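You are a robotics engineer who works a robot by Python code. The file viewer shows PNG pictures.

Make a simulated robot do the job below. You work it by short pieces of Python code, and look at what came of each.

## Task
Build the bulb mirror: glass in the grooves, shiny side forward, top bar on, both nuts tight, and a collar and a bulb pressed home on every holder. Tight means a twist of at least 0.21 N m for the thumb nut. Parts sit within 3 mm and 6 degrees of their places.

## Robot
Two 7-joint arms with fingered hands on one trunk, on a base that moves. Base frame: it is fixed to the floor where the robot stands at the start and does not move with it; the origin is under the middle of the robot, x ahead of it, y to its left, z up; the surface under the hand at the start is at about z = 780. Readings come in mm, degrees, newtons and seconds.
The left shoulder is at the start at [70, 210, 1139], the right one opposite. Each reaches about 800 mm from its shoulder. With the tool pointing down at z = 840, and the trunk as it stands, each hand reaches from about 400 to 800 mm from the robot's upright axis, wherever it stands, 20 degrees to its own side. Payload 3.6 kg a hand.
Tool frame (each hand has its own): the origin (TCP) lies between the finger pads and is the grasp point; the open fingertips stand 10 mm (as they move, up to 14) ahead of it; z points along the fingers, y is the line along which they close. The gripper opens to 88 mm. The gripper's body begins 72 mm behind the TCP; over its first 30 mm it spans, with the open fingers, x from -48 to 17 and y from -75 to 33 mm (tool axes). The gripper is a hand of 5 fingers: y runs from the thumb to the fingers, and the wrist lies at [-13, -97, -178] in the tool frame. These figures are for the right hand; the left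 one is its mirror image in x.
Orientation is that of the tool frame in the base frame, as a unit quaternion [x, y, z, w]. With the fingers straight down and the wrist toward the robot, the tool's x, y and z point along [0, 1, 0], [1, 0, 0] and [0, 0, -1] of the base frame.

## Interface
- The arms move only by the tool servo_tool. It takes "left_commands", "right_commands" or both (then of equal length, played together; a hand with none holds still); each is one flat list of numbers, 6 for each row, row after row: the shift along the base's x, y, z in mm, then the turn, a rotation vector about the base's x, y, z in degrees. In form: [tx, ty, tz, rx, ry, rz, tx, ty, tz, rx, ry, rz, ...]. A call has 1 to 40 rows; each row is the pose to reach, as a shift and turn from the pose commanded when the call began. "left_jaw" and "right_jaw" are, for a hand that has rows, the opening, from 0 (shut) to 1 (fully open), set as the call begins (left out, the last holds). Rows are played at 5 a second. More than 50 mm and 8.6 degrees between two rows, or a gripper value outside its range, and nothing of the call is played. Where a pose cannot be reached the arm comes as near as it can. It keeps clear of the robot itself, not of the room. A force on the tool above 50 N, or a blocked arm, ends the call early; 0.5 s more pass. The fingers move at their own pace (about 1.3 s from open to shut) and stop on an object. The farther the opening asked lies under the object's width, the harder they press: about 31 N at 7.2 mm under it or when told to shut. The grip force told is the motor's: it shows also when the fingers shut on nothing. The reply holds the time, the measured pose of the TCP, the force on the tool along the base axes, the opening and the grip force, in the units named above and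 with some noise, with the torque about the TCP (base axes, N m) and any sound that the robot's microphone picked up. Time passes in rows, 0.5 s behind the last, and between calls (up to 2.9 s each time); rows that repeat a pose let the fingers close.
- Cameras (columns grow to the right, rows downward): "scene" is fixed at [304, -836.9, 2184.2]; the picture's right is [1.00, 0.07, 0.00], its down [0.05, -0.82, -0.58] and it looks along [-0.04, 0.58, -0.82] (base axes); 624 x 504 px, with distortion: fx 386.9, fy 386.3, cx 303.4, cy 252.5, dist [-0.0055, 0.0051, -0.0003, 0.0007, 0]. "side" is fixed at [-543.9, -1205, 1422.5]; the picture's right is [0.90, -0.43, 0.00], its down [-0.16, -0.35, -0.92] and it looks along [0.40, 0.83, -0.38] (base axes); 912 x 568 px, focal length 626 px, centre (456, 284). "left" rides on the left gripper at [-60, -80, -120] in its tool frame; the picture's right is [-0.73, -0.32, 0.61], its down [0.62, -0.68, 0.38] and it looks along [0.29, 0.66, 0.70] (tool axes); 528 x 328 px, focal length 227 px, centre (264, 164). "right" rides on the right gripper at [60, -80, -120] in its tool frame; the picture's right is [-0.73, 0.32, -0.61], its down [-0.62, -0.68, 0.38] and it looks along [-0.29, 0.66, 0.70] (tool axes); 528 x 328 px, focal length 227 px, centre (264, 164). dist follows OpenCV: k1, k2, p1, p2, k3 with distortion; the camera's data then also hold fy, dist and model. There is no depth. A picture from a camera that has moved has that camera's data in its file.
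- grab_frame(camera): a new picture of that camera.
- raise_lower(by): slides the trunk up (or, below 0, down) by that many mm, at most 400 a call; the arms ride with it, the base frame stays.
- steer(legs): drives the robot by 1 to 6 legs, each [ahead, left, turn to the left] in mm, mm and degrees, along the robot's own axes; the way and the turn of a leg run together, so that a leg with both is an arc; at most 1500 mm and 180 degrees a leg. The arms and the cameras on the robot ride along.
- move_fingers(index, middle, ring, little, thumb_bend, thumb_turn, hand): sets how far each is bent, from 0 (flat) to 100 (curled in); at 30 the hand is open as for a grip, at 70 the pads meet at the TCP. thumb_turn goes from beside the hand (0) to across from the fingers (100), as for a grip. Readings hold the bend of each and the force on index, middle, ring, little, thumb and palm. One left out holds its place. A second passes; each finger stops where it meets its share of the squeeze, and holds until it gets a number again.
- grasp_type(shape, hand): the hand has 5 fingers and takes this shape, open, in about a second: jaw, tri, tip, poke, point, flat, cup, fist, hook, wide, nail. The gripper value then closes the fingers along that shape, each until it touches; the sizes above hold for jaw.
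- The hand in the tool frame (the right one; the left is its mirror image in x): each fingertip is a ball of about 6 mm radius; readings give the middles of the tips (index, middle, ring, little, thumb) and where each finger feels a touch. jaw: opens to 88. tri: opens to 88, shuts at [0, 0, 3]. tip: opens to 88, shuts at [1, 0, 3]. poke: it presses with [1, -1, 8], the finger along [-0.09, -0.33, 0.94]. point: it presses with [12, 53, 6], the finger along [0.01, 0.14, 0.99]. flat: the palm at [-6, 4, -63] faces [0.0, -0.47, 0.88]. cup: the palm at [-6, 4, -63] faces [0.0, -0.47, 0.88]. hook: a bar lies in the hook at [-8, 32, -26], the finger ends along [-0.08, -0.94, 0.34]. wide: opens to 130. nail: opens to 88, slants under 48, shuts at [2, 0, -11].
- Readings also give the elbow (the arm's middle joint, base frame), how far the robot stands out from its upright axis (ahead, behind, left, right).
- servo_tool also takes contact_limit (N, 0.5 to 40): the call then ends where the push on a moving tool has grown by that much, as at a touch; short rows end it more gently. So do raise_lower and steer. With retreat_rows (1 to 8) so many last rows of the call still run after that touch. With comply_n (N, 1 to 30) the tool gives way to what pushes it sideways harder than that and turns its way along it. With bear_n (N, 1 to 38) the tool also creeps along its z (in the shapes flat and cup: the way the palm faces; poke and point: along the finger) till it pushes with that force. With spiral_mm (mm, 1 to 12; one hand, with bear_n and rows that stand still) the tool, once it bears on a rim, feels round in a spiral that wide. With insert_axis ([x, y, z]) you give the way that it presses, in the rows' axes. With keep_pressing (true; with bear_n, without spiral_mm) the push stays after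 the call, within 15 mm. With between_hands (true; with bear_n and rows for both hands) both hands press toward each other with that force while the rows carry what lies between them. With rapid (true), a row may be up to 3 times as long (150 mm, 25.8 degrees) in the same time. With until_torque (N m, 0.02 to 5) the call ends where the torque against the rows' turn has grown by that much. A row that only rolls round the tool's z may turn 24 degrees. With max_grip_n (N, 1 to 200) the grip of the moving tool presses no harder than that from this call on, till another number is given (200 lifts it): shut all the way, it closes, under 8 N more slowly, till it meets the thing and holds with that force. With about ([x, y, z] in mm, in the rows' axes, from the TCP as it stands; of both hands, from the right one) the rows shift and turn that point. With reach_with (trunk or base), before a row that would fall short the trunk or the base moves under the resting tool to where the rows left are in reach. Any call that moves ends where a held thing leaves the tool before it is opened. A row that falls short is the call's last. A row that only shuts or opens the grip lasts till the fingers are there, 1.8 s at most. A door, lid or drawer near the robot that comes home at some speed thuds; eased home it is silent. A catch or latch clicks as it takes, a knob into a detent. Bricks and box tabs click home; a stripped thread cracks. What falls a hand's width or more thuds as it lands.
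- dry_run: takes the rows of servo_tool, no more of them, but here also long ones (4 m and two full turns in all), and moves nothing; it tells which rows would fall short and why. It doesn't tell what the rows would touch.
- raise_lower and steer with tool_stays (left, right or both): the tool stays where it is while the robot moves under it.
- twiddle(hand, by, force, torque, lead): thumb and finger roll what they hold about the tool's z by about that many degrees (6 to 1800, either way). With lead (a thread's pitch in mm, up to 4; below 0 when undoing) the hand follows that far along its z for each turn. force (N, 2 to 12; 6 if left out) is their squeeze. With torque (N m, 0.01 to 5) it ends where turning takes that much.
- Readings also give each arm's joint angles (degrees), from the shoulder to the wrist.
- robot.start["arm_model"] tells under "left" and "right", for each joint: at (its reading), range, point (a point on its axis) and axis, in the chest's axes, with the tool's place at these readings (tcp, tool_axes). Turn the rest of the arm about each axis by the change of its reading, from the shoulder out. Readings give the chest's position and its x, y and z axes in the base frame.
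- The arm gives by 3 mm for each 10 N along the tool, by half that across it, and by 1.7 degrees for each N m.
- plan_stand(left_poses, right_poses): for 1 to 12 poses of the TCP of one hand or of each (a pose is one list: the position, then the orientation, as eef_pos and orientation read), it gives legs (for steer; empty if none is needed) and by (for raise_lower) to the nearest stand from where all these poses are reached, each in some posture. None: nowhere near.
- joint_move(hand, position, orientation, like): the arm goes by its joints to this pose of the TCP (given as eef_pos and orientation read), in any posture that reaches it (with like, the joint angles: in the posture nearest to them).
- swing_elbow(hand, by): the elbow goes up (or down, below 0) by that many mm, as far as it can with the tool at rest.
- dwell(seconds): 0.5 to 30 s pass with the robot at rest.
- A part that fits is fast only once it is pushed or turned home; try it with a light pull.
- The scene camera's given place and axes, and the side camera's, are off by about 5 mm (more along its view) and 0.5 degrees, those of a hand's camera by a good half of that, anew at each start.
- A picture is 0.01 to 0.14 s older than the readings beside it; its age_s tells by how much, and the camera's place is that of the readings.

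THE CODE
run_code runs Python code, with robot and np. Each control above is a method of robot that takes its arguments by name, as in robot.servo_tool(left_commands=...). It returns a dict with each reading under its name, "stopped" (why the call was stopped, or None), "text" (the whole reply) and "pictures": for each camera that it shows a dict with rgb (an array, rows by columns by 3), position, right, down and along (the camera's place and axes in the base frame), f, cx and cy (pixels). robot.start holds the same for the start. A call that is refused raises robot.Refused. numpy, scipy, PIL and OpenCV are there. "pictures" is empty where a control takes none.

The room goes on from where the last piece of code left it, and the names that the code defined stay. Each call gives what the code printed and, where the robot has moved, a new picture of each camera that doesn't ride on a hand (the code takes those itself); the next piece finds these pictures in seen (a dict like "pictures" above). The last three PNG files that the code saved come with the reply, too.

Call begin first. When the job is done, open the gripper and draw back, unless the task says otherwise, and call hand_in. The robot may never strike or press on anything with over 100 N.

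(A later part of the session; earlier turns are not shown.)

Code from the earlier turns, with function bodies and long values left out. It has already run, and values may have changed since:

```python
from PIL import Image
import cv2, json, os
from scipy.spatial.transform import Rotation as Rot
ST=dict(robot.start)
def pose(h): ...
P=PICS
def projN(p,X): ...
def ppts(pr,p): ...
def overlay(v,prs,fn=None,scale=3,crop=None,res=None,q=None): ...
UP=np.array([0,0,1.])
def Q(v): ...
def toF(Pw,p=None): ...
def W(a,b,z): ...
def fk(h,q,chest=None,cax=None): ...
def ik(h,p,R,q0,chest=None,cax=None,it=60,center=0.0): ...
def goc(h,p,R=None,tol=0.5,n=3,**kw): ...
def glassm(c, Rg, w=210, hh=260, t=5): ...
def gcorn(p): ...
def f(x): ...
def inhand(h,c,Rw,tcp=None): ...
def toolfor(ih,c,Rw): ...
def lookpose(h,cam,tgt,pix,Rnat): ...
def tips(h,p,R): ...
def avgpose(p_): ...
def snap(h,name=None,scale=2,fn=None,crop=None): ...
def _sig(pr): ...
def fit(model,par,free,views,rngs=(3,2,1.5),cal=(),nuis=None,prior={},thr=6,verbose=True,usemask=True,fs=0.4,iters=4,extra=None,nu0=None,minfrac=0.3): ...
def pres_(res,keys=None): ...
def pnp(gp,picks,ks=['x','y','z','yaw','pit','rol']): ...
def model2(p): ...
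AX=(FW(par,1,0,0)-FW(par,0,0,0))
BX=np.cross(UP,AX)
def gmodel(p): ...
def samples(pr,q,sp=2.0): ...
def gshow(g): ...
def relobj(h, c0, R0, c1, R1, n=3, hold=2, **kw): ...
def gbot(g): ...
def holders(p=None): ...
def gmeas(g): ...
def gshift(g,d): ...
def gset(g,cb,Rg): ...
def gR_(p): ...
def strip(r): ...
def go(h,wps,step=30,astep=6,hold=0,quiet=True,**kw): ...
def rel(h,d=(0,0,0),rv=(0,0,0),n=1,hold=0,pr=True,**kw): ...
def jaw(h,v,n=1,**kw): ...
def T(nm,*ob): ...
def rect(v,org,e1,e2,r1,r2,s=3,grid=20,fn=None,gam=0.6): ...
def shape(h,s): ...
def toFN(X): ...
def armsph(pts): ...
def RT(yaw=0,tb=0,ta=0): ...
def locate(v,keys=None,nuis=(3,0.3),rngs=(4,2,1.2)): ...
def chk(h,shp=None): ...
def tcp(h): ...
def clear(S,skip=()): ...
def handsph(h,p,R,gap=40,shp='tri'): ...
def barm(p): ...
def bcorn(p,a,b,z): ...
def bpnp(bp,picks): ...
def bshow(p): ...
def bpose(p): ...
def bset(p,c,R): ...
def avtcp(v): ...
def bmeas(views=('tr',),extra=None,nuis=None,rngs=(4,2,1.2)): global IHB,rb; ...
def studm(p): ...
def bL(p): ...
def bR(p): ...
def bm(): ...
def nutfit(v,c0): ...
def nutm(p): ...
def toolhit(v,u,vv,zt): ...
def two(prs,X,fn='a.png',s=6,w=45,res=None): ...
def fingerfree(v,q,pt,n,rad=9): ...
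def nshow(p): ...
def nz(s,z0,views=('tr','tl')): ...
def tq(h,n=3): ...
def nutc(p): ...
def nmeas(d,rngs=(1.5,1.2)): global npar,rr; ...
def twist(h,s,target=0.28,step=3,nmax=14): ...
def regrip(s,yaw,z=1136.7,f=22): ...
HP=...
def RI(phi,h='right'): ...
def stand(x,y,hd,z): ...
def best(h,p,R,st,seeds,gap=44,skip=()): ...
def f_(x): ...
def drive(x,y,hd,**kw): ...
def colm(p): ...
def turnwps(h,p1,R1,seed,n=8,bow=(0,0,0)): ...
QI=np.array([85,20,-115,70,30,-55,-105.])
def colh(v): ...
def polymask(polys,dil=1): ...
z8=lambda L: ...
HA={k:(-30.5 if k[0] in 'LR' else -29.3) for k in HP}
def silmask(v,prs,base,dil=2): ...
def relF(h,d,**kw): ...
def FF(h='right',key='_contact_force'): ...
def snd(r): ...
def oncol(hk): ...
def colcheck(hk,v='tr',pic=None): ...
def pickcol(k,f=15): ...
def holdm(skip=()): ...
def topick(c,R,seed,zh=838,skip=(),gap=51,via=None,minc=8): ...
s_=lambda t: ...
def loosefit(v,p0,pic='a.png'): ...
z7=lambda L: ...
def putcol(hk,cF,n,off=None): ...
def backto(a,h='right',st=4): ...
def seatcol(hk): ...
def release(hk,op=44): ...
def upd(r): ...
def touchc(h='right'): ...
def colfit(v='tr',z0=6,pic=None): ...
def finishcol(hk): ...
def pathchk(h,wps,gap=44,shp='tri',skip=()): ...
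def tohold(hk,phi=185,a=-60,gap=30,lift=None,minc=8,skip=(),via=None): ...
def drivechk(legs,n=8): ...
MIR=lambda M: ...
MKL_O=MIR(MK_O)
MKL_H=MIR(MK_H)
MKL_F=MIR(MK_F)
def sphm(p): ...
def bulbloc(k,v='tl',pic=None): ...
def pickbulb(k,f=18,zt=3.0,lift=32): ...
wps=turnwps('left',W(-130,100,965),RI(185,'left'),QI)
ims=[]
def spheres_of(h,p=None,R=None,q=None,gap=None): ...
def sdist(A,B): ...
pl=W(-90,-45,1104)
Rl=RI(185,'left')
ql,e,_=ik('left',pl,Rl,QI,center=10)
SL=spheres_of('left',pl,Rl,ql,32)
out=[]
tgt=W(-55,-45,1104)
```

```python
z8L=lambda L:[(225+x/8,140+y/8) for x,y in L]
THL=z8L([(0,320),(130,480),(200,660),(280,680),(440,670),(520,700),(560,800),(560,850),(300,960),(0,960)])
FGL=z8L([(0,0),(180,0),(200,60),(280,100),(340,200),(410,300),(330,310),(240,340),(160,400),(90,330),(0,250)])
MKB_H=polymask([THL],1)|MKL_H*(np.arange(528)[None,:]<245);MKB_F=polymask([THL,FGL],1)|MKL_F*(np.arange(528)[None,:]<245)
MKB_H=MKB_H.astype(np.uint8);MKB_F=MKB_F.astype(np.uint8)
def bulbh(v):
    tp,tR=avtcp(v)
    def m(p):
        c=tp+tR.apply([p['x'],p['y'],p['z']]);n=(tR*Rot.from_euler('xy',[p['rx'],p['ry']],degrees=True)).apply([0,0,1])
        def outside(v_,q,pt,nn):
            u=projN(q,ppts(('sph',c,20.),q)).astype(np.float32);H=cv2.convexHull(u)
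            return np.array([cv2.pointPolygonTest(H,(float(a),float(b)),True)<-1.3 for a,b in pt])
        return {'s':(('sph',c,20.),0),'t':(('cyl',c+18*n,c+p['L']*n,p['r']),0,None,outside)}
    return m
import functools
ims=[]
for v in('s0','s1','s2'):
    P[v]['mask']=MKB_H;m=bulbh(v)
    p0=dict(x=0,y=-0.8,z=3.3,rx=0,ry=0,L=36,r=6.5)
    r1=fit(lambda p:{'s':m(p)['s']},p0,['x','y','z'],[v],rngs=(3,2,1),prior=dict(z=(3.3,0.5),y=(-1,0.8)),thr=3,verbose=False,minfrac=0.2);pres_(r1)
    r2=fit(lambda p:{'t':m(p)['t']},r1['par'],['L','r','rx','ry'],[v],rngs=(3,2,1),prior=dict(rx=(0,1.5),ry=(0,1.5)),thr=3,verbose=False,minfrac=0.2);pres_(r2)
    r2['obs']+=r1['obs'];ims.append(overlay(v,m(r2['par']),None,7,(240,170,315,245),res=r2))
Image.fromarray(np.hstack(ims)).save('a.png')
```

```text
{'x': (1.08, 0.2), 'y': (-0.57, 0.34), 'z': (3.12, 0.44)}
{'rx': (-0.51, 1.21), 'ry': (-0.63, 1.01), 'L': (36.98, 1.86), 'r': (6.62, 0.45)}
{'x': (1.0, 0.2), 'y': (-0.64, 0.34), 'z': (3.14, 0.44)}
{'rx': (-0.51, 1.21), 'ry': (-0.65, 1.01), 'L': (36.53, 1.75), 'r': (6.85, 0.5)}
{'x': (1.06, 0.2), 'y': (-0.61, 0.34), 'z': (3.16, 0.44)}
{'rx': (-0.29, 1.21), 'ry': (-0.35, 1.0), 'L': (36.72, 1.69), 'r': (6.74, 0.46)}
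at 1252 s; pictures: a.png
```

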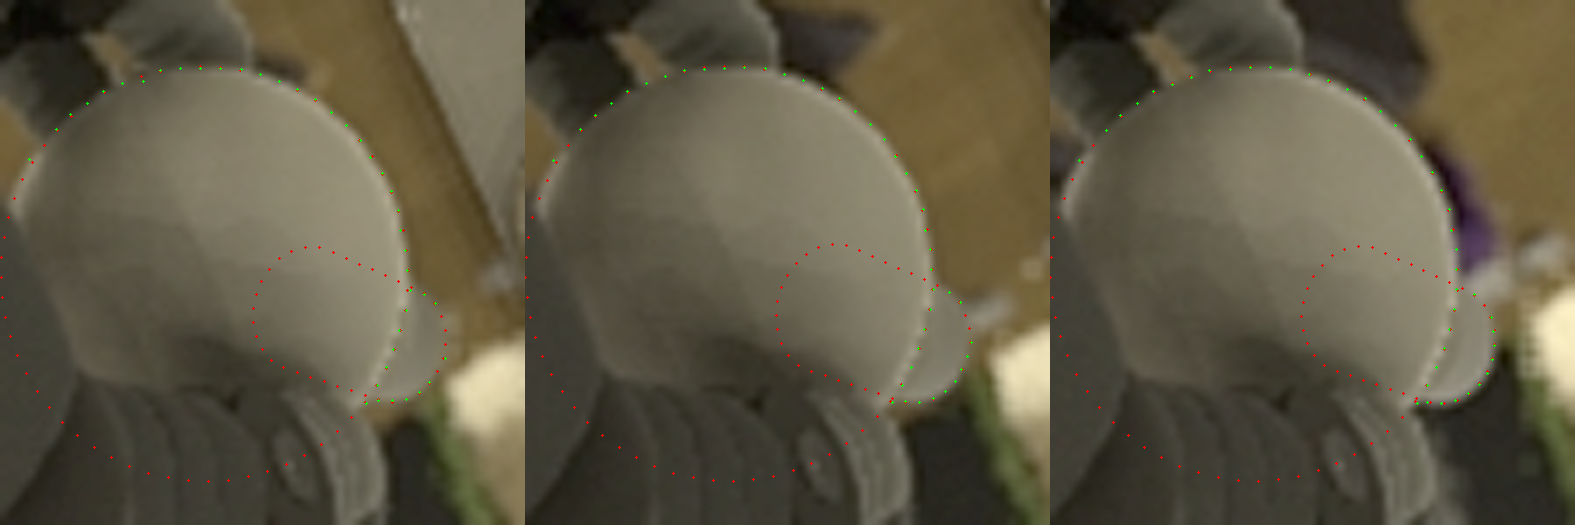

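```python
BP=dict(x=1.0,y=-0.6,z=3.15,rx=-0.4,ry=-0.5,L=36.7,r=6.7)
BDONE=set();BC=-50.0
def holdm2(skip=()):
    def m(p):
        d=AX*p['da']+BX*p['db']+UP*p['dz'];o={}
        for k in HP:
            if k in skip: continue
            if k in BDONE: o[k]=(('sph',W(HA[k]+30.5+BC,*HP[k])+d,20.),0);continue
            o[k]=(('cyl',W(HA[k]+13.9,HP[k][0],HP[k][1]-0.8)+d,W(HA[k]+3.9,HP[k][0],HP[k][1]-0.8)+d,19.1),0)
            o[k+'m']=(('cyl',W(HA[k]+2.5,*HP[k])+d,W(HA[k],*HP[k])+d,9.5),-1)
        return o
    return m
def bulbfit(v='tl',pic=None,stem=True,upd_=True):
    global BP
    P[v]['mask']=MKB_H;m=bulbh(v)
    r1=fit(lambda p:{'s':m(p)['s']},BP,['x','y','z'],[v],rngs=(3,2,1),prior=dict(z=(BP['z'],0.5),y=(BP['y'],0.8)),thr=3,verbose=False,minfrac=0.2);par=r1['par'];obs=r1['obs'];ns=0
    if stem:
        try:
            r2=fit(lambda p:{'t':m(p)['t']},par,['rx','ry'],[v],rngs=(2.5,1.5,1),prior=dict(rx=(BP['rx'],2),ry=(BP['ry'],2)),thr=3,verbose=False,minfrac=0.3);par=r2['par'];obs=obs+r2['obs'];ns=len(r2['rs'][0])
        except ValueError: pass
    mm=m(par);P[v]['mask']=silmask(v,[mm['s'][0],mm['t'][0]],MKB_F)
    r3=fit(holdm2(),dict(da=0,db=0,dz=0),['da','db','dz'],[v],rngs=(3,2,1.2),prior=dict(da=(0,0.8),db=(0,1.2),dz=(0,1.2)),thr=4,verbose=False,minfrac=0.2)
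    print({k:round(float(x),2) for k,x in par.items()},'n',len(r1['rs'][0]),ns);pres_(r3);print([(o[1],len(o[2])) for o in r3['obs']])
    if pic:
        r1['obs']=obs;cr=(228,130,348,255)
        Image.fromarray(np.hstack([overlay(v,mm,None,6,cr,res=r1),overlay(v,holdm2()(r3['par']),None,6,cr,res=r3)])).save(pic)
    if upd_: BP=par
    tp,tR=avtcp(v);c=tp+tR.apply([par['x'],par['y'],par['z']]);n=(tR*Rot.from_euler('xy',[par['rx'],par['ry']],degrees=True)).apply([0,0,1])
    D=np.array([r3['par'][k] for k in('da','db','dz')]);tF=toF(c+par['L']*n)-D
    print('centre F',np.round(toF(c)-D,2),'tip F',np.round(tF,2),'dir deg',np.round(np.degrees([n@BX,n[2]]),1));return tF,n,toF(c)-D
go('left',[(W(-100,125,960),RI(185,'left')),(W(-94,125,960),None)],step=15,hold=2)
snap('left','tl');tF,n,cF=bulbfit(pic='a.png',stem=False)
```

```text
{'x': 0.79, 'y': -0.76, 'z': 3.16, 'rx': -0.4, 'ry': -0.5, 'L': 36.7, 'r': 6.7} n 32 0
{'da': (-0.15, 0.25), 'db': (0.98, 0.15), 'dz': (-0.47, 0.13)}
[('R2', 29), ('R2m', 14), ('L3', 23), ('L2', 40), ('L2m', 14), ('L1', 29), ('L1m', 19)]
centre F [-90.5 124.2 961.5] tip F [-53.8 124.4 961.3] dir deg [ 0.2 -0.3]
at 1255 s; pictures: scene, side, a.png
```

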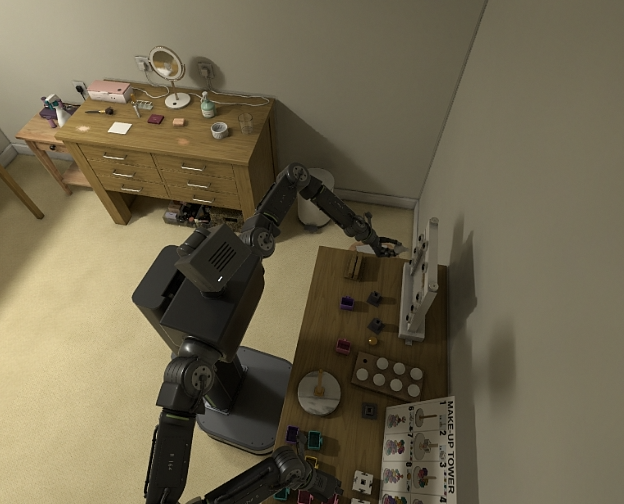

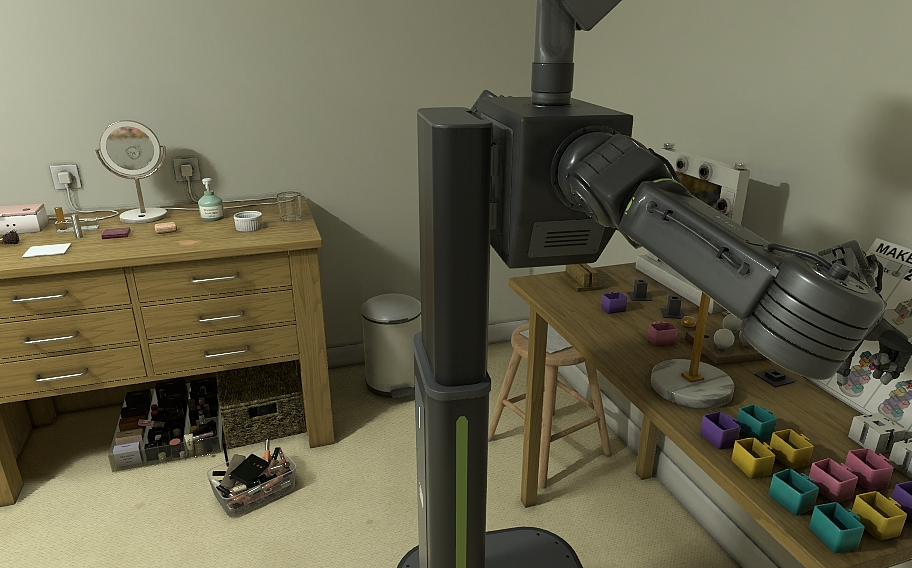

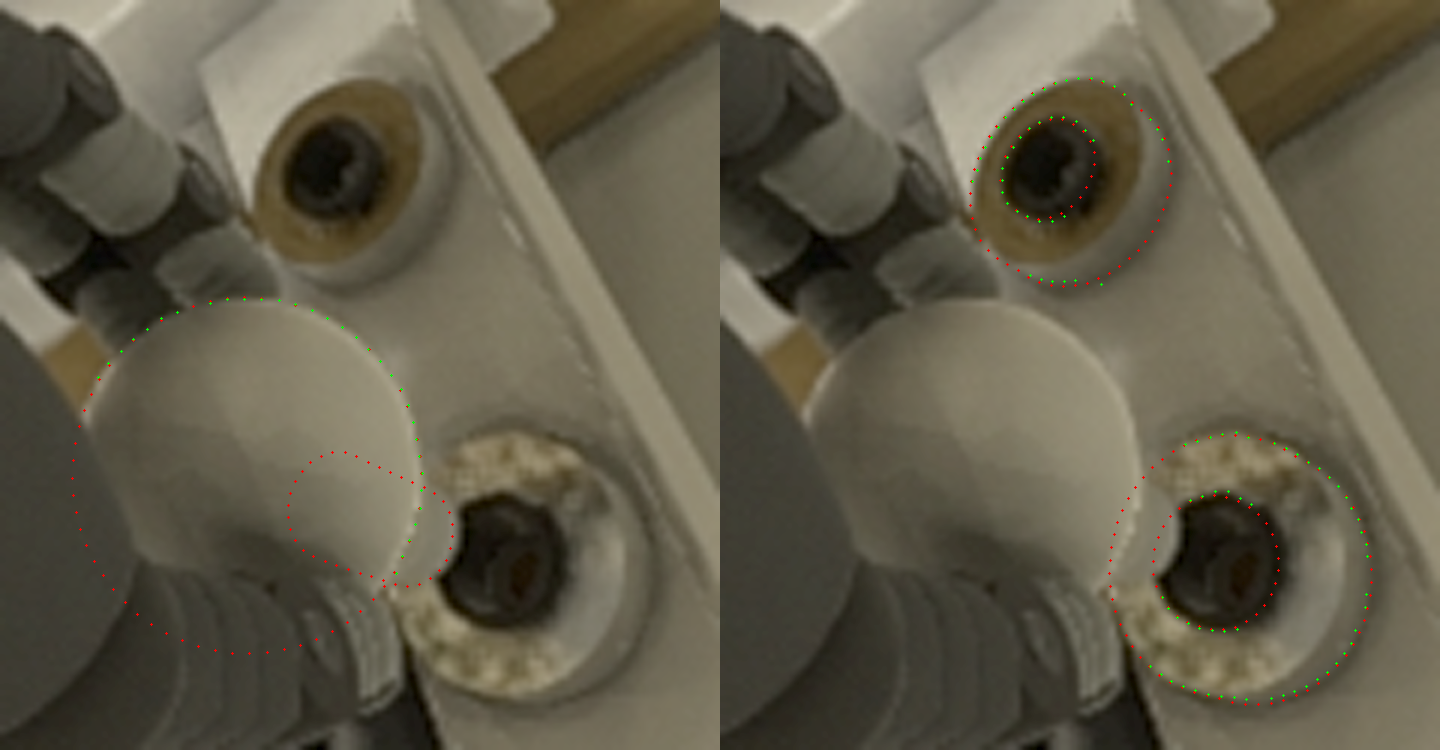

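```python
relF('left',np.array([-40,*HP['L2']])-tF,n=3,hold=2)
snap('left','tl');tF,n,cF=bulbfit(pic='a.png')
```

```text
pF [-79.9 126.1 959.7] F [-0.03, 0.38, 0.06] T [-0.01, 0.01, 0.01] gap 31.1 ff [7.3, 7.0, 0.0, 0.1, 12.3, 0.0] |  []
{'x': 0.71, 'y': -0.67, 'z': 3.08, 'rx': -0.17, 'ry': -1.95, 'L': 36.7, 'r': 6.7} n 32 13
{'da': (-0.29, 0.23), 'db': (0.55, 0.16), 'dz': (-0.42, 0.14)}
[('R2', 30), ('R2m', 10), ('L3', 19), ('L2', 29), ('L2m', 12), ('L1', 24), ('L1m', 16)]
centre F [-76.5 124.8 960.6] tip F [-39.8 126.  960.5] dir deg [ 1.7 -0.2]
at 1256 s; pictures: scene, side, a.png
```

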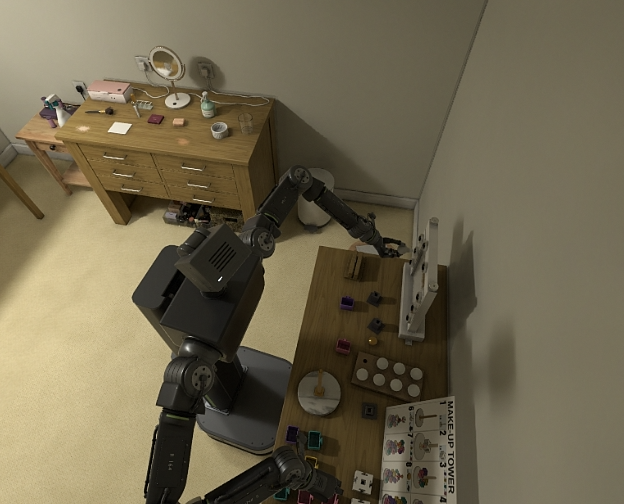

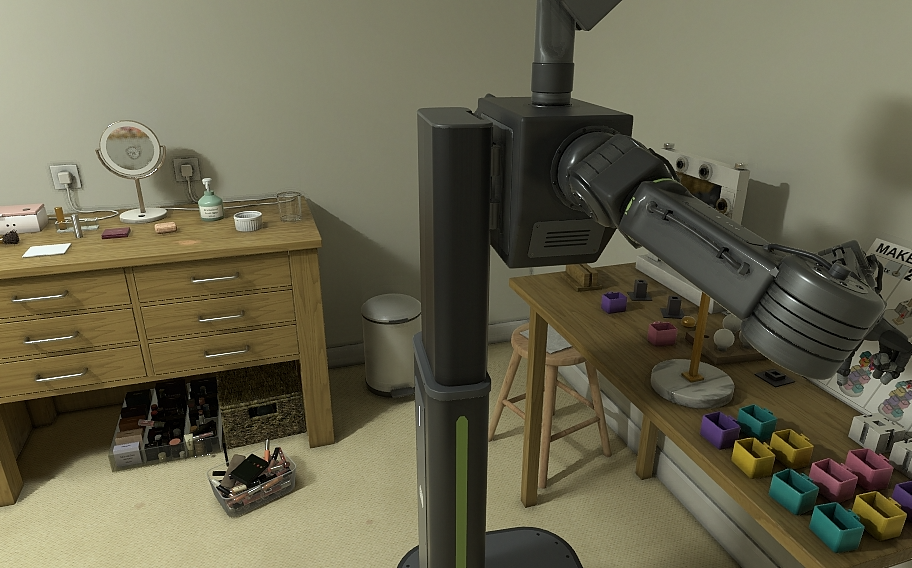

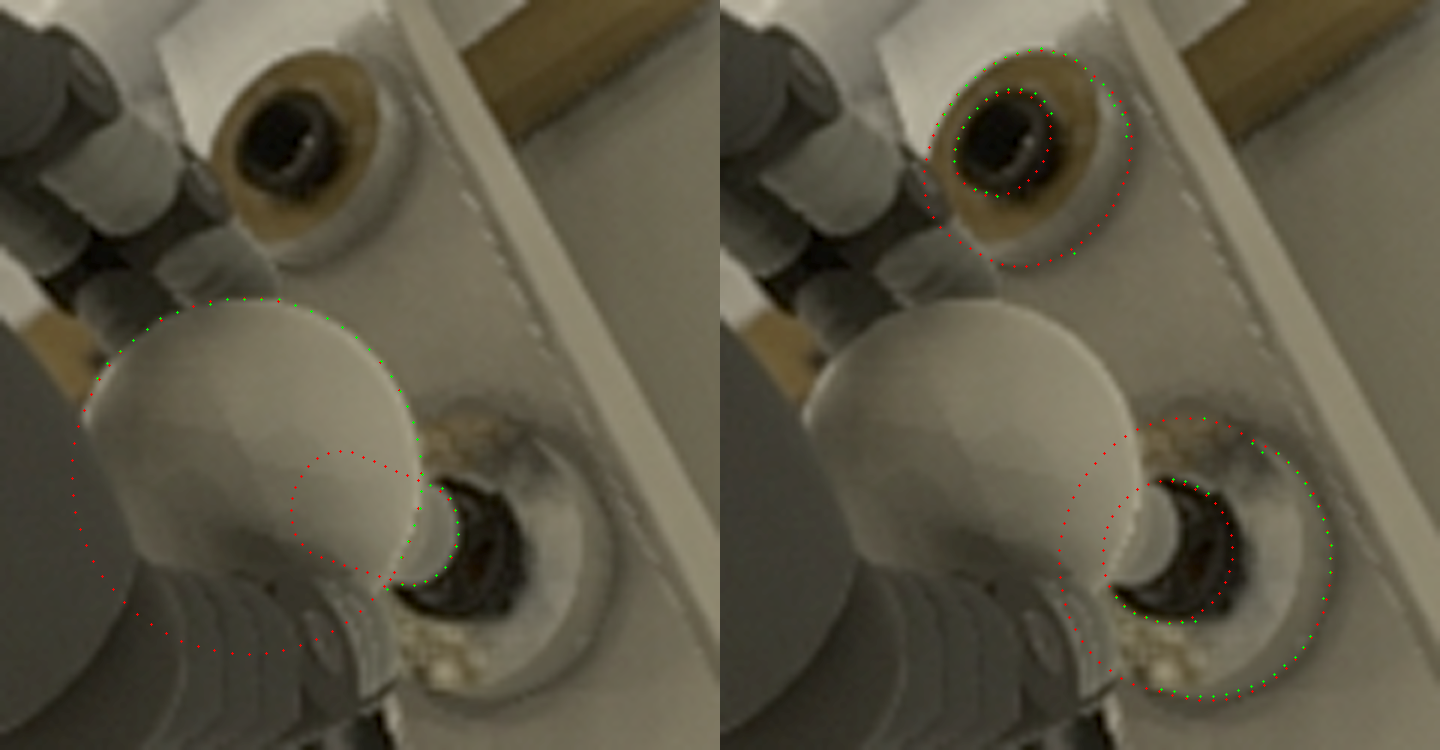

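```python
relF('left',(5,-0.8,-0.2),n=2,hold=2)
snap('left','tl2');tp0=toF(avtcp('tl2')[0])
r=relF('left',(22,0,0),n=22,contact_limit=2);print(snd(r))
snap('left','tl');print('tcp',toF(avtcp('tl')[0]),FF('left'));tF,n,cF=bulbfit(pic='a.png',stem=False,upd_=False)
Image.fromarray(np.hstack([overlay(v,{},None,7,(250,170,345,255)) for v in('tl2','tl')])).save('b.png')
```

```text
pF [-75.5 125.  957.9] F [0.27, 0.38, 0.14] T [0.02, -0.01, 0.03] gap 31.1 ff [7.2, 6.9, 0.1, 0.1, 12.3, 0.0] |  []
pF [-61.7 128.1 959. ] F [-1.0, 3.6, 0.8] T [-0.01, -0.03, 0.03] gap 31.1 ff [7.2, 7.3, 0.0, 0.1, 15.1, 0.1] | stopped in row 17 (left hand): the force on the tool changed by as muc ['heard: snap']
['left_touch: [[-6.2, 18.2, 3.1], [7.2, 18.1, 3.0], -, -, [-0.7, -21.0, 2.8]]', 'heard: snap', "stopped in row 17 (left hand): the force on the tool changed by as much as was asked; the commanded pose now lies on the row's line, as far along as the tool got"]
tcp [-61.3 127.6 959.3] [-1.5  3.4  0.8]
{'x': 0.9, 'y': -0.79, 'z': 3.07, 'rx': -0.17, 'ry': -1.95, 'L': 36.7, 'r': 6.7} n 31 0
{'da': (-0.44, 0.25), 'db': (1.05, 0.17), 'dz': (-0.64, 0.14)}
[('R2', 17), ('L3', 16), ('L2', 29), ('L1', 20), ('L1m', 10)]
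centre F [-57.8 125.7 960.8] tip F [-21.1 127.  960.7] dir deg [ 1.9 -0.2]
at 1260 s; pictures: scene, side, a.png, b.png
```

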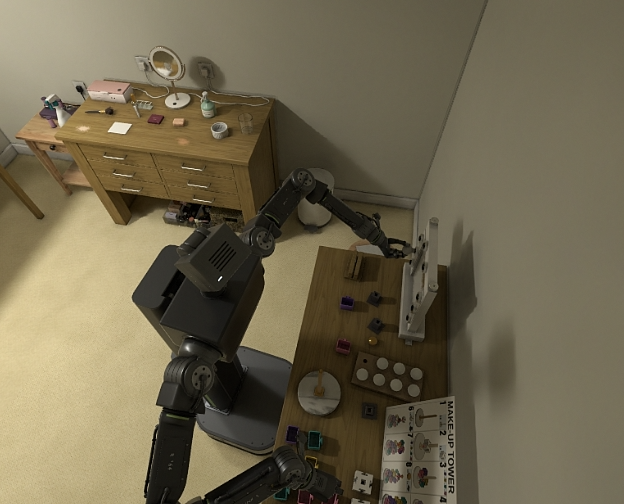

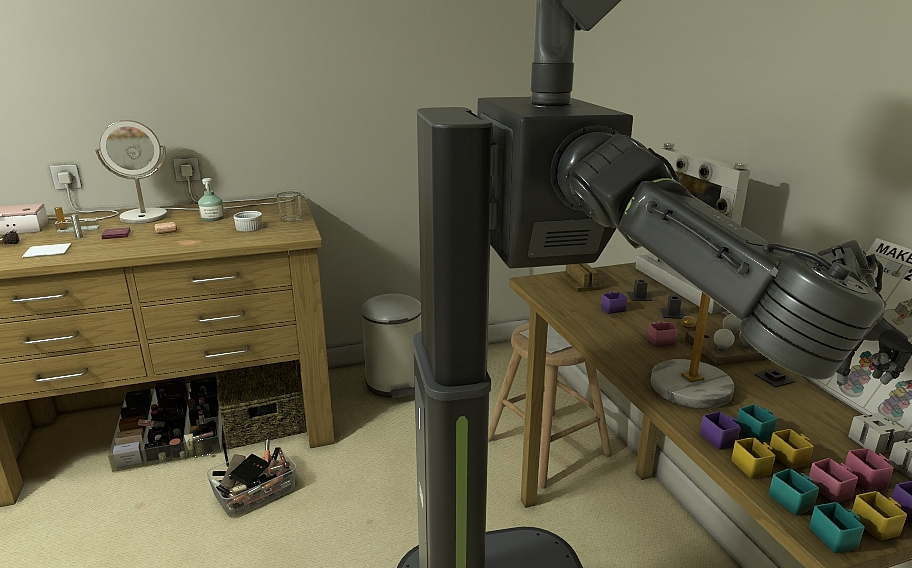

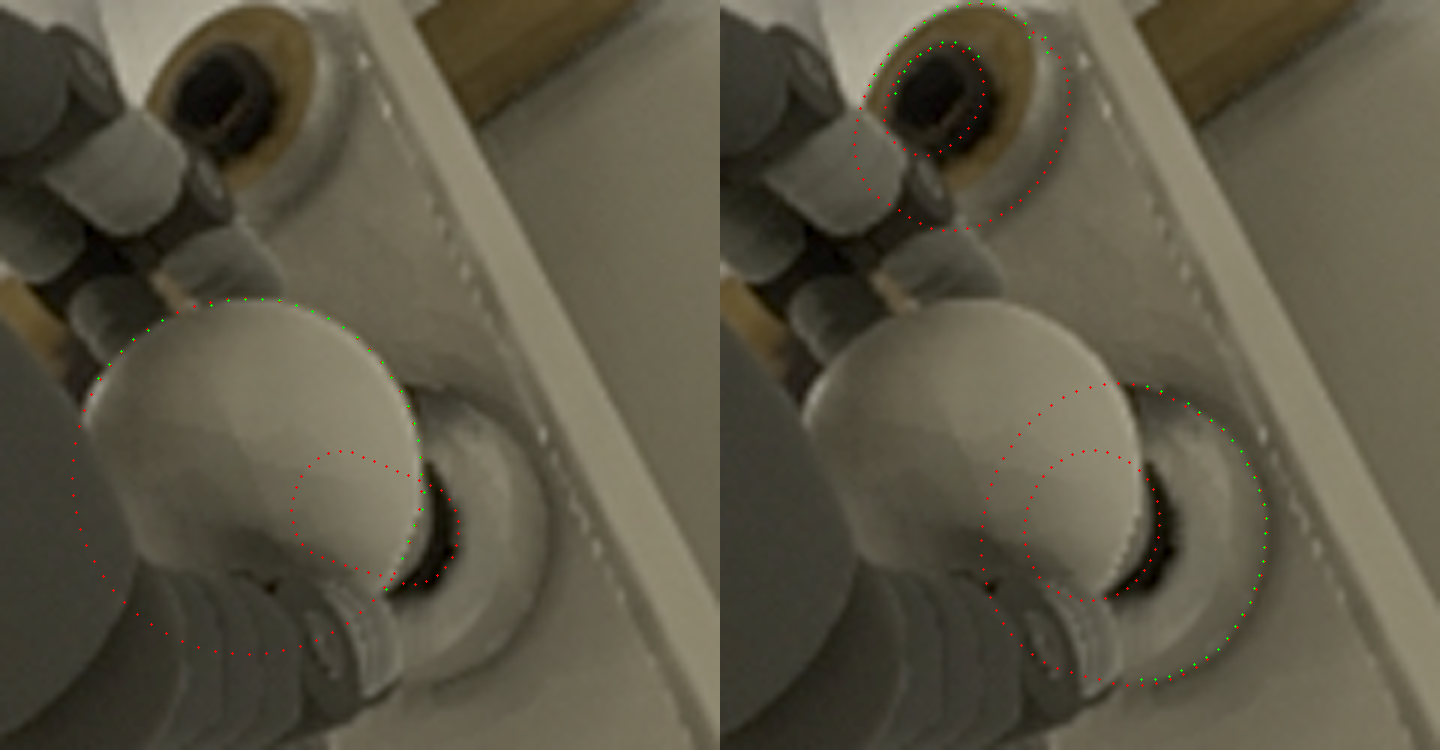

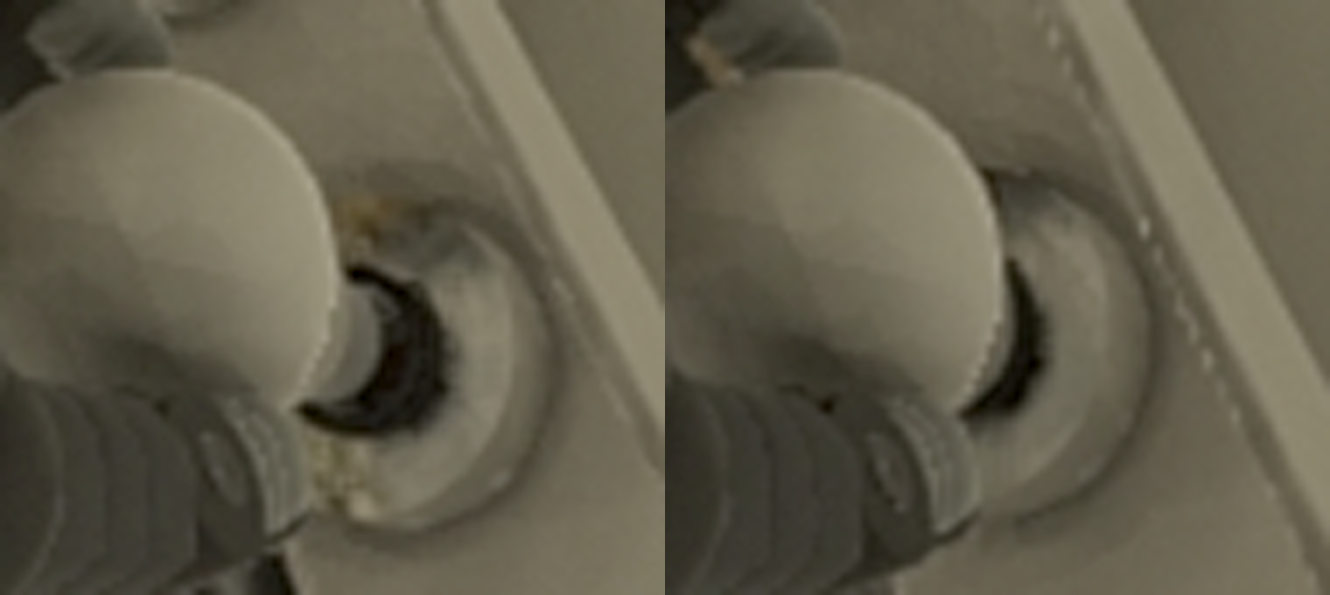

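```python
def sndh(r): return [l for l in r['text'].split('\n') if l.startswith('heard')]
def bulbpos(v='tl'):
    P[v]['mask']=MKB_H;m=bulbh(v)
    r1=fit(lambda p:{'s':m(p)['s']},BP,['x','y','z'],[v],rngs=(4,2,1),prior=dict(x=(BP['x'],1),z=(BP['z'],2),y=(BP['y'],0.6)),thr=3,verbose=False,minfrac=0.2);p=r1['par']
    tp,tR=avtcp(v);return np.round([p['x'],p['y'],p['z']],1),np.round(toF(tp+tR.apply([p['x'],p['y'],p['z']])),1)
r=relF('left',(0,2,0.3),hold=2,pr=False);print(FF('left','_mean force'),sndh(r))
for i in range(10):
    r=relF('left',(1,0,0),hold=2,pr=False);snap('left','tl');F=FF('left','_mean force')
    print(np.round(toF(avtcp('tl')[0]),1),F,*bulbpos(),ST['left_finger forces'],sndh(r))
    if F[0]<-12 or abs(F[1])>6 or abs(F[2])>6: break
overlay('tl',{},'a.png',7,(228,150,348,255));
```

```text
[-0.6  0.7  0.1] []
[-61.2 127.8 959.3] [-2.3 -1.   0.3] [ 1.  -0.8  3. ] [-58.2 126.9 960.1] [7.3, 9.6, 0.0, 0.1, 17.4, 0.0] []
[-61.4 128.  958.8] [-4.8 -1.8  0.5] [ 1.4 -0.9  2.9] [-58.5 126.7 959.9] [7.4, 10.3, 0.1, 0.0, 18.3, 0.1] []
[-60.8 127.7 958.6] [-5.8 -0.8  1. ] [ 1.  -0.8  2.5] [-58.3 126.7 959.5] [8.0, 10.2, 0.0, 0.0, 18.8, 0.0] []
[-60.7 127.6 958.6] [-7.8 -1.3  0.6] [ 0.9 -0.8  2.4] [-58.3 126.8 959.5] [8.2, 10.7, 0.0, 0.0, 19.0, 0.0] []
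[-60.2 127.9 958.9] [-9.8 -1.5 -1.5] [ 1.3 -0.7  1.5] [-58.7 126.7 959.7] [9.1, 11.0, 0.0, 0.0, 18.4, 0.0] []
[-60.1 127.8 958.8] [-10.8  -2.3  -1.3] [ 1.5 -0.8  1.4] [-58.7 126.4 959.7] [9.1, 11.3, 0.1, 0.1, 18.6, 0.0] []
[-59.9 127.9 958.7] [-12.6  -2.2  -1.3] [ 1.6 -0.7  1.4] [-58.5 126.3 959.5] [8.9, 11.3, 0.0, 0.0, 18.7, 0.0] []
at 1266 s; pictures: scene, side, a.png
```

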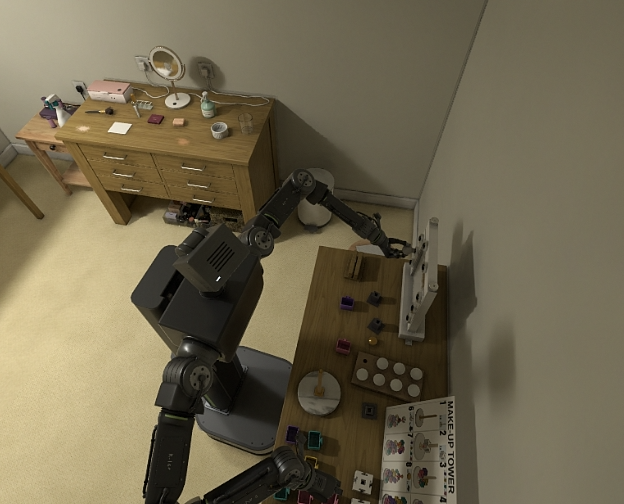

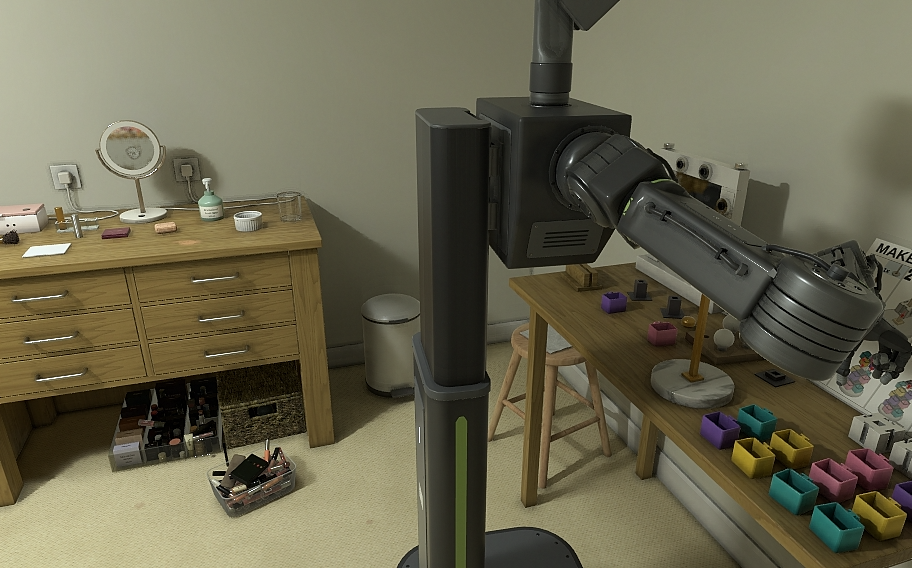

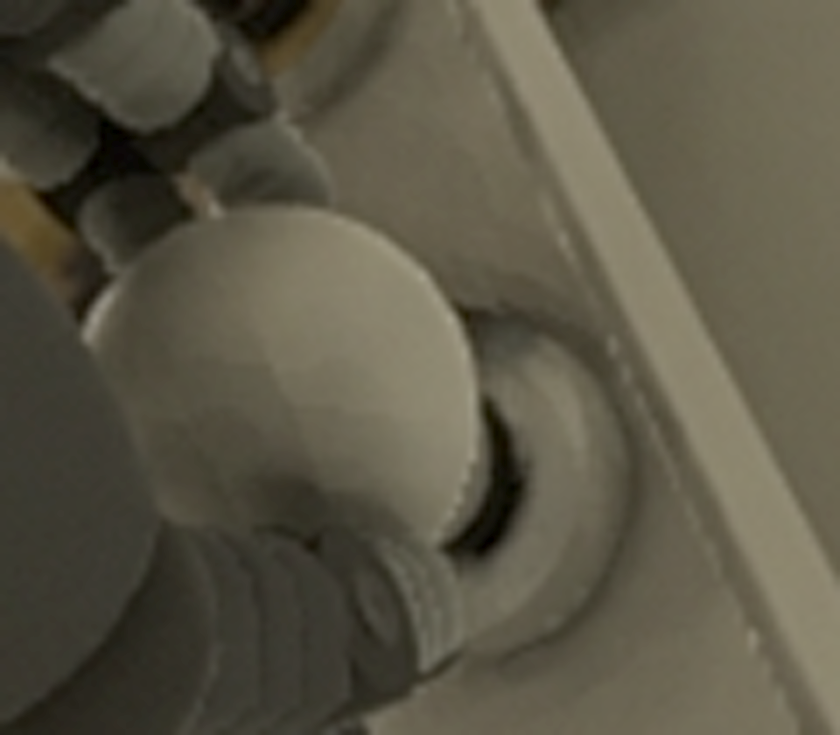

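```python
r=relF('left',(-6,-0.7,0),n=3,hold=2,pr=False);print(FF('left','_mean force'),sndh(r))
for i in range(7):
    r=relF('left',(-1,0,0),hold=2,pr=False);snap('left','tl');F=FF('left','_mean force')
    print(np.round(toF(avtcp('tl')[0]),1),F,*bulbpos(),ST['left_finger forces'],sndh(r))
    if F[0]>3 or abs(F[1])>6 or abs(F[2])>6: break
```

```text
[-3.2 -0.   0.3] []
[-61.9 126.8 959.3] [-0.8  1.  -1. ] [ 0.8 -0.8  2.6] [-59.3 126.  960.2] [9.5, 10.1, 0.0, 0.0, 17.7, 0.0] []
[-62.1 126.8 959.1] [ 0.7 -0.2  0.8] [ 1.  -0.8  3. ] [-59.1 125.9 960. ] [8.4, 9.3, 0.2, 0.0, 18.3, 0.0] []
[-61.5 126.7 959.3] [3.  0.9 0.4] [ 1.  -0.9  3.1] [-58.4 125.8 960.2] [8.7, 9.3, 0.0, 0.0, 17.5, 0.0] []
[-61.4 126.1 959.3] [5.  1.6 1.5] [ 0.8 -0.9  3.5] [-57.9 125.4 960.3] [8.1, 8.5, 0.1, 0.1, 17.8, 0.1] []
at 1270 s; pictures: scene, side
```

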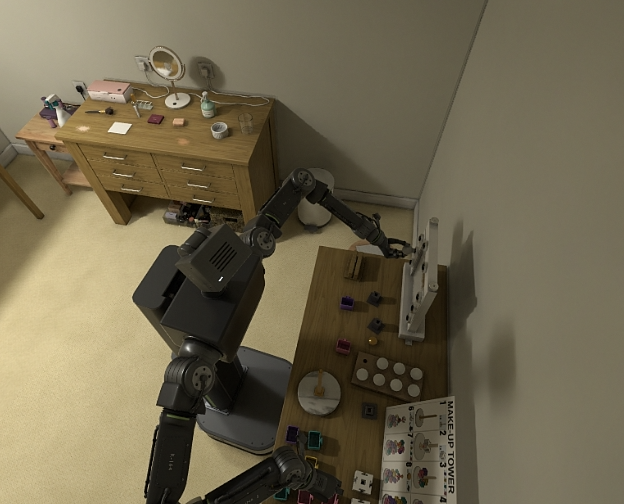

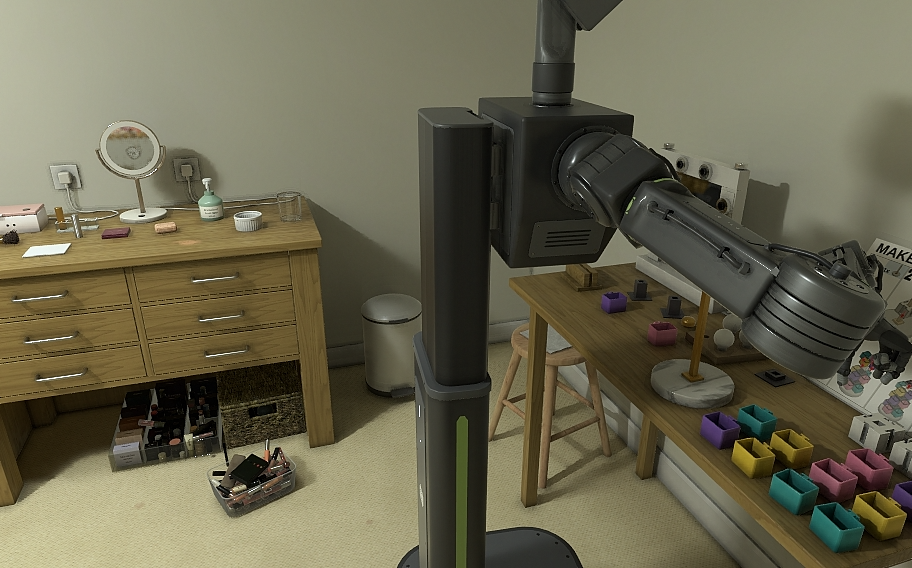

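```python
r=relF('left',(2.5,0.5,0.3),hold=2,pr=False);print(FF('left','_mean force'))
jaw('left',52/88,n=3)
print(backto(-96,'left'))
snap('left','tb0')
jaw('left',8/88,n=2)
p=toF(tcp('left'));relF('left',np.array([-92,125.9,960.0])-p,n=2,hold=1,pr=False)
r=relF('left',(12,0,0),n=12,contact_limit=3,pr=False);print(toF(tcp('left')),ST['left_touch'])
for i in range(9):
    r=relF('left',(1.5,0,0),hold=2,pr=False);F=FF('left','_mean force');print(np.round(toF(tcp('left')),1),F,ST['left_finger forces'],ST['left_finger_gap'],sndh(r))
    if F[0]<-22 or abs(F[1])>7 or abs(F[2])>7: break
snap('left','tl');overlay('tl',{},'a.png',6,(228,150,368,275));
print(backto(-96,'left'));jaw('left',52/88,n=2);snap('left','tb1')
Image.fromarray(np.hstack([overlay(v,{},None,6,(250,160,370,275)) for v in('tb0','tb1')])).save('b.png')
```

```text
[ 1.6 -0.8  0.3]
jaw 0.5909090909090909 gap 51.6 grip 0.1 F [0.41, -0.33, -0.37] T [-0.02, 0.01, -0.01] tips [[-8.6, 30.7, 2.9], [6.4, 31.7, 3.7], [21.2, -6.4, -46.9], [31.3, -7.4, -52.4], [-0.3, -33.1, 1.8]] ff [0.1, 0.0, 0.0, 0.0, 0.0, 0.0] touch None None []
True
jaw 0.09090909090909091 gap 7.5 grip 0.0 F [0.05, 0.04, -0.07] T [0.02, 0.0, -0.01] tips [[-6.7, 9.5, 2.3], [6.8, 10.0, 3.5], [21.2, -6.0, -45.9], [30.4, -6.5, -52.9], [-0.3, -9.6, 3.6]] ff [0.0, 0.0, 0.0, 0.0, 0.0, 0.0] touch None None []
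  !! stopped in row 11 (left hand): the force on the tool changed by as much as was asked; the commanded pose now lies on the row's line, as far along as the tool got []
[-83.9 126.7 959. ] [None, [3.6, 7.9, 10.3], None, None, None]
[-84.3 126.7 958.9] [-2.5 -0.1 -0.7] [0.0, 2.1, 0.0, 0.1, 0.8, 0.0] 9.4 []
[-83.9 126.  958. ] [-5.7 -0.5 -2. ] [0.0, 6.7, 0.0, 0.0, 0.7, 0.1] 8.4 []
[-83.5 126.3 958.6] [-8.6 -1.7 -1.8] [0.0, 6.8, 0.0, 0.0, 2.7, 0.0] 8.3 []
[-83.7 126.3 958.5] [-11.8  -2.   -2.7] [0.0, 10.6, 0.1, 0.1, 2.5, 0.1] 7.8 []
[-82.3 126.8 959.3] [-13.6  -2.1  -0.5] [4.7, 7.2, 0.1, 0.0, 5.4, 0.0] 11.9 []
[-82.2 126.7 959.4] [-16.9  -2.6  -0.1] [5.9, 7.9, 0.0, 0.0, 7.2, 0.0] 11.9 []
[-82.3 126.7 959.3] [-19.3  -2.7  -0.2] [7.1, 8.2, 0.0, 0.0, 8.4, 0.0] 12.0 []
[-83.  126.1 959.4] [-22.8  -4.   -0.2] [9.6, 9.1, 0.0, 0.1, 7.9, 0.0] 12.2 []
  !! stopped in row 4 (left hand): the held thing left the tool; the commanded pose is now the measured one []
True
jaw 0.5909090909090909 gap 53.9 grip 0.0 F [0.1, 0.04, -0.12] T [0.0, 0.01, 0.01] tips [[-6.1, 32.0, 3.3], [7.3, 31.6, 2.7], [21.0, -4.9, -47.0], [30.4, -7.3, -52.6], [-1.0, -32.2, 2.9]] ff [0.0, 0.0, 0.1, 0.0, 0.0, 0.0] touch None None []
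at 1292 s; pictures: scene, side, a.png, b.png
```

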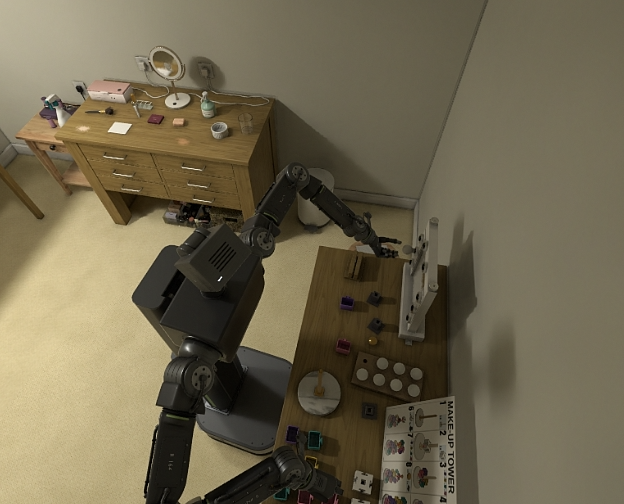

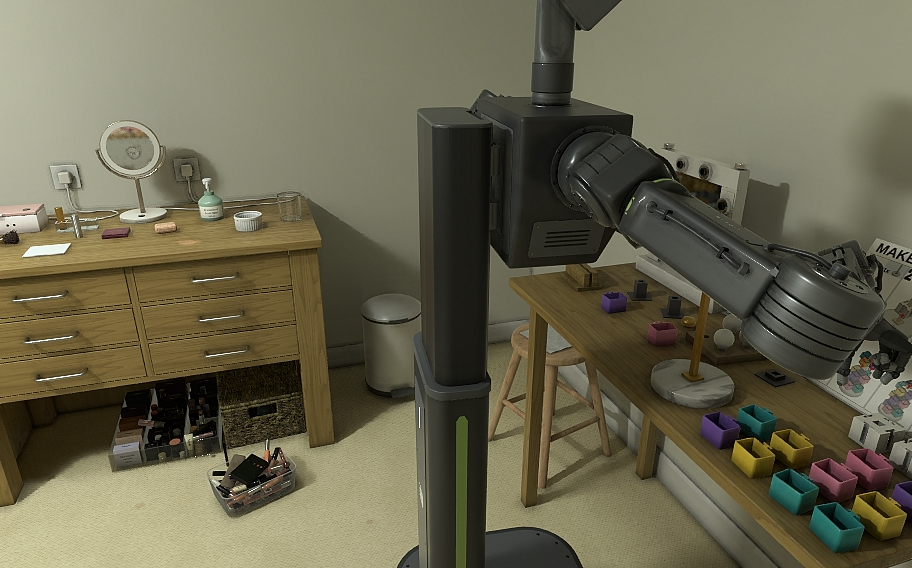

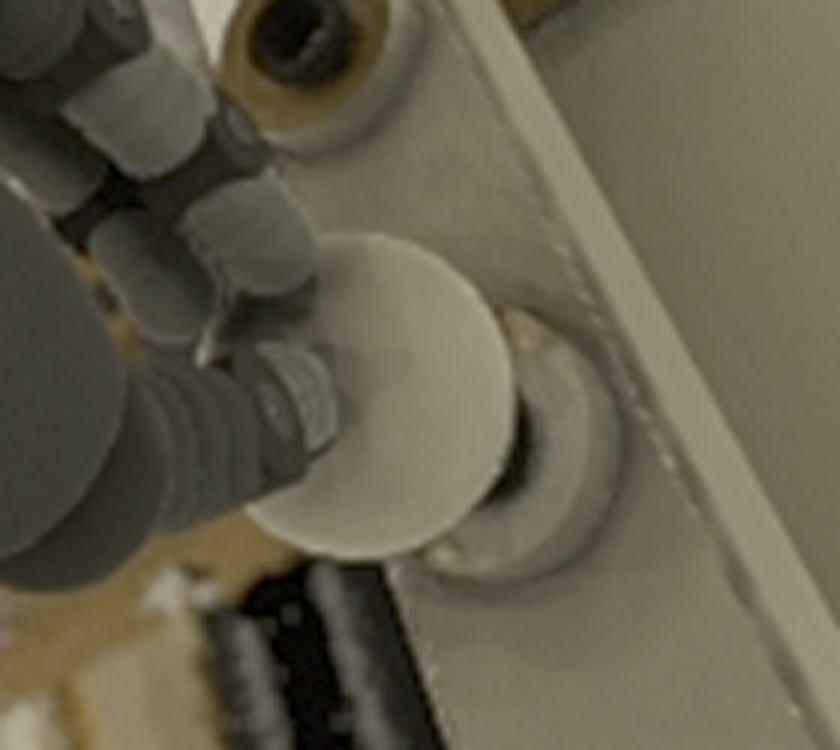

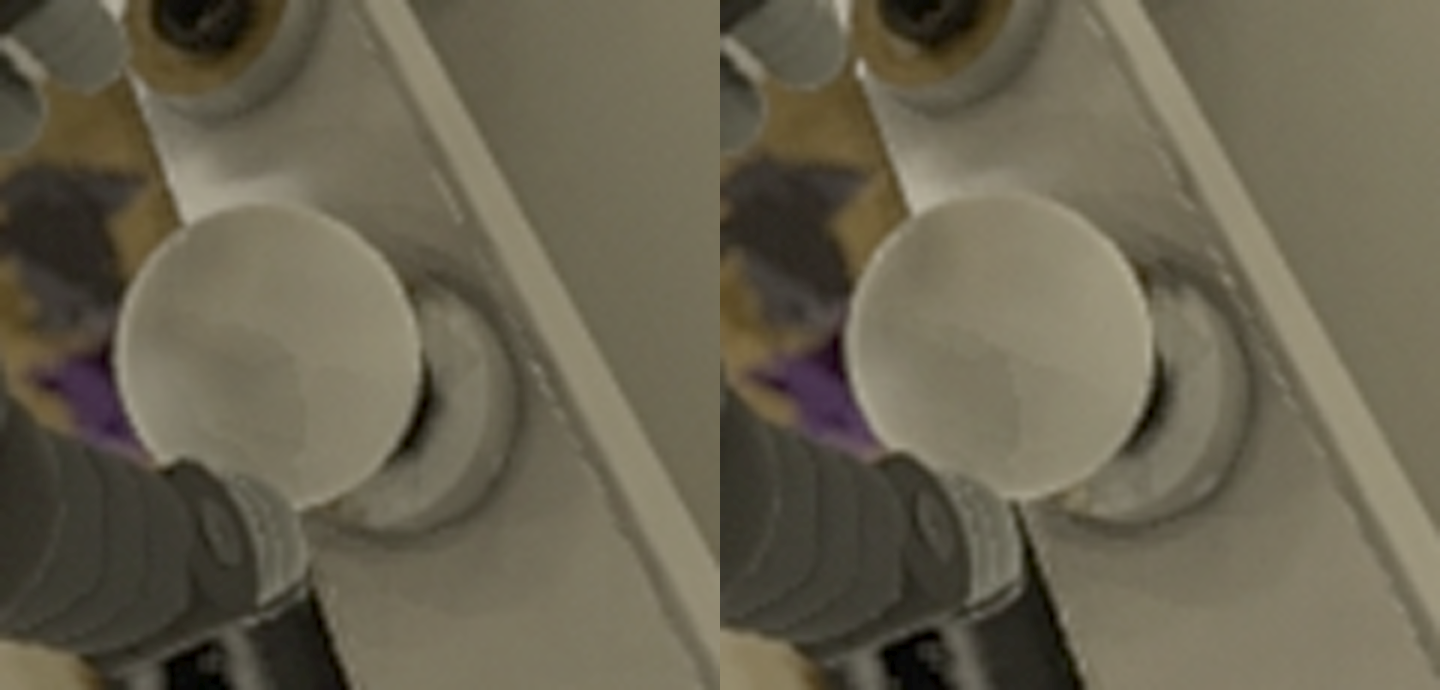

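```python
def seatm(hk):
    def m(p):
        o=holdm2()(p);d=AX*p['da']+BX*p['db']+UP*p['dz'];c=W(HA[hk]+30.5+p['ba'],HP[hk][0]+p['bb'],HP[hk][1]+p['bz'])+d
        def outside(v_,q,pt,nn):
            H=cv2.convexHull(projN(q,ppts(('sph',c,20.),q)).astype(np.float32));return np.array([cv2.pointPolygonTest(H,(float(a),float(b)),True)<-2.5 for a,b in pt])
        o.pop(hk+'m',None);o[hk]=(('cyl',W(HA[hk]+13.9+p['s'],HP[hk][0],HP[hk][1]-0.8)+d,W(HA[hk]+3.9+p['s'],HP[hk][0],HP[hk][1]-0.8)+d,19.1),0,None,outside)
        o['bulb']=(('sph',c,20.),0);return o
    return m
def bulbcheck(hk,v='tl',pic=None):
    P[v]['mask']=MKL_O;m=seatm(hk);p0=dict(da=0,db=0.7,dz=-0.5,ba=-58,bb=0,bz=0,s=0)
    r=fit(m,p0,list(p0),[v],rngs=(3,2,1.2),prior=dict(da=(0,0.8),db=(0.7,1),dz=(-0.3,1),ba=(-58,4),bb=(0,0.4),bz=(0,0.4),s=(0,2)),thr=3,verbose=False,minfrac=0.15)
    pres_(r)
    if pic:
        u=projN(Q(v),W(-45,*HP[hk]))[0].astype(int);cr=(u[0]-50,u[1]-50,u[0]+50,u[1]+50)
        Image.fromarray(np.hstack([overlay(v,m(r['par']),None,6,cr,res=r),overlay(v,{},None,6,cr)])).save(pic)
    return r
bulbcheck('L2','tb0');bulbcheck('L2','tb1',pic='a.png')
q=Q('tb1');print('cam',toF(q['position']))
ims=[]
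for i,(a,b,z) in enumerate(((-105,66,962),(-105,82,975),(-105,52,948))):
    go('left',(W(a,b,z),None),step=15,hold=2);v='h%d'%i;snap('left',v);print(toF(Q(v)['position']))
    X=W(-30.5,*HP['L3']);u=projN(Q(v),X)[0].astype(int);print(u)
    prs={'m':(('circ',X,AX,7.0),0),'f':(('circ',W(-21.5,*HP['L3']),AX,3.5),0)}
    if 20<u[0]<508 and 20<u[1]<308: ims.append(np.vstack([overlay(v,prs,None,10,(u[0]-20,u[1]-20,u[0]+20,u[1]+20)),np.clip(overlay(v,{},None,10,(u[0]-20,u[1]-20,u[0]+20,u[1]+20))*2.,0,255).astype(np.uint8)]))
if ims: Image.fromarray(np.hstack(ims)).save('b.png')
```

```text
{'da': (-0.56, 0.25), 'db': (0.53, 0.17), 'dz': (-0.32, 0.14), 'ba': (-57.56, 0.58), 'bb': (0.2, 0.26), 'bz': (0.24, 0.28), 's': (-1.45, 0.58)}
{'da': (-0.07, 0.24), 'db': (0.44, 0.16), 'dz': (-0.91, 0.14), 'ba': (-57.63, 0.56), 'bb': (0.23, 0.25), 'bz': (0.17, 0.27), 's': (-1.43, 0.6)}
cam [-216.5  193.4 1034.4]
[-226.8  134.4 1038.9]
[445 295]
[-225.7  150.4 1050.1]
[408 285]
[-226.7  119.8 1022.6]
[495 318]
at 1296 s; pictures: scene, side, a.png, b.png
```

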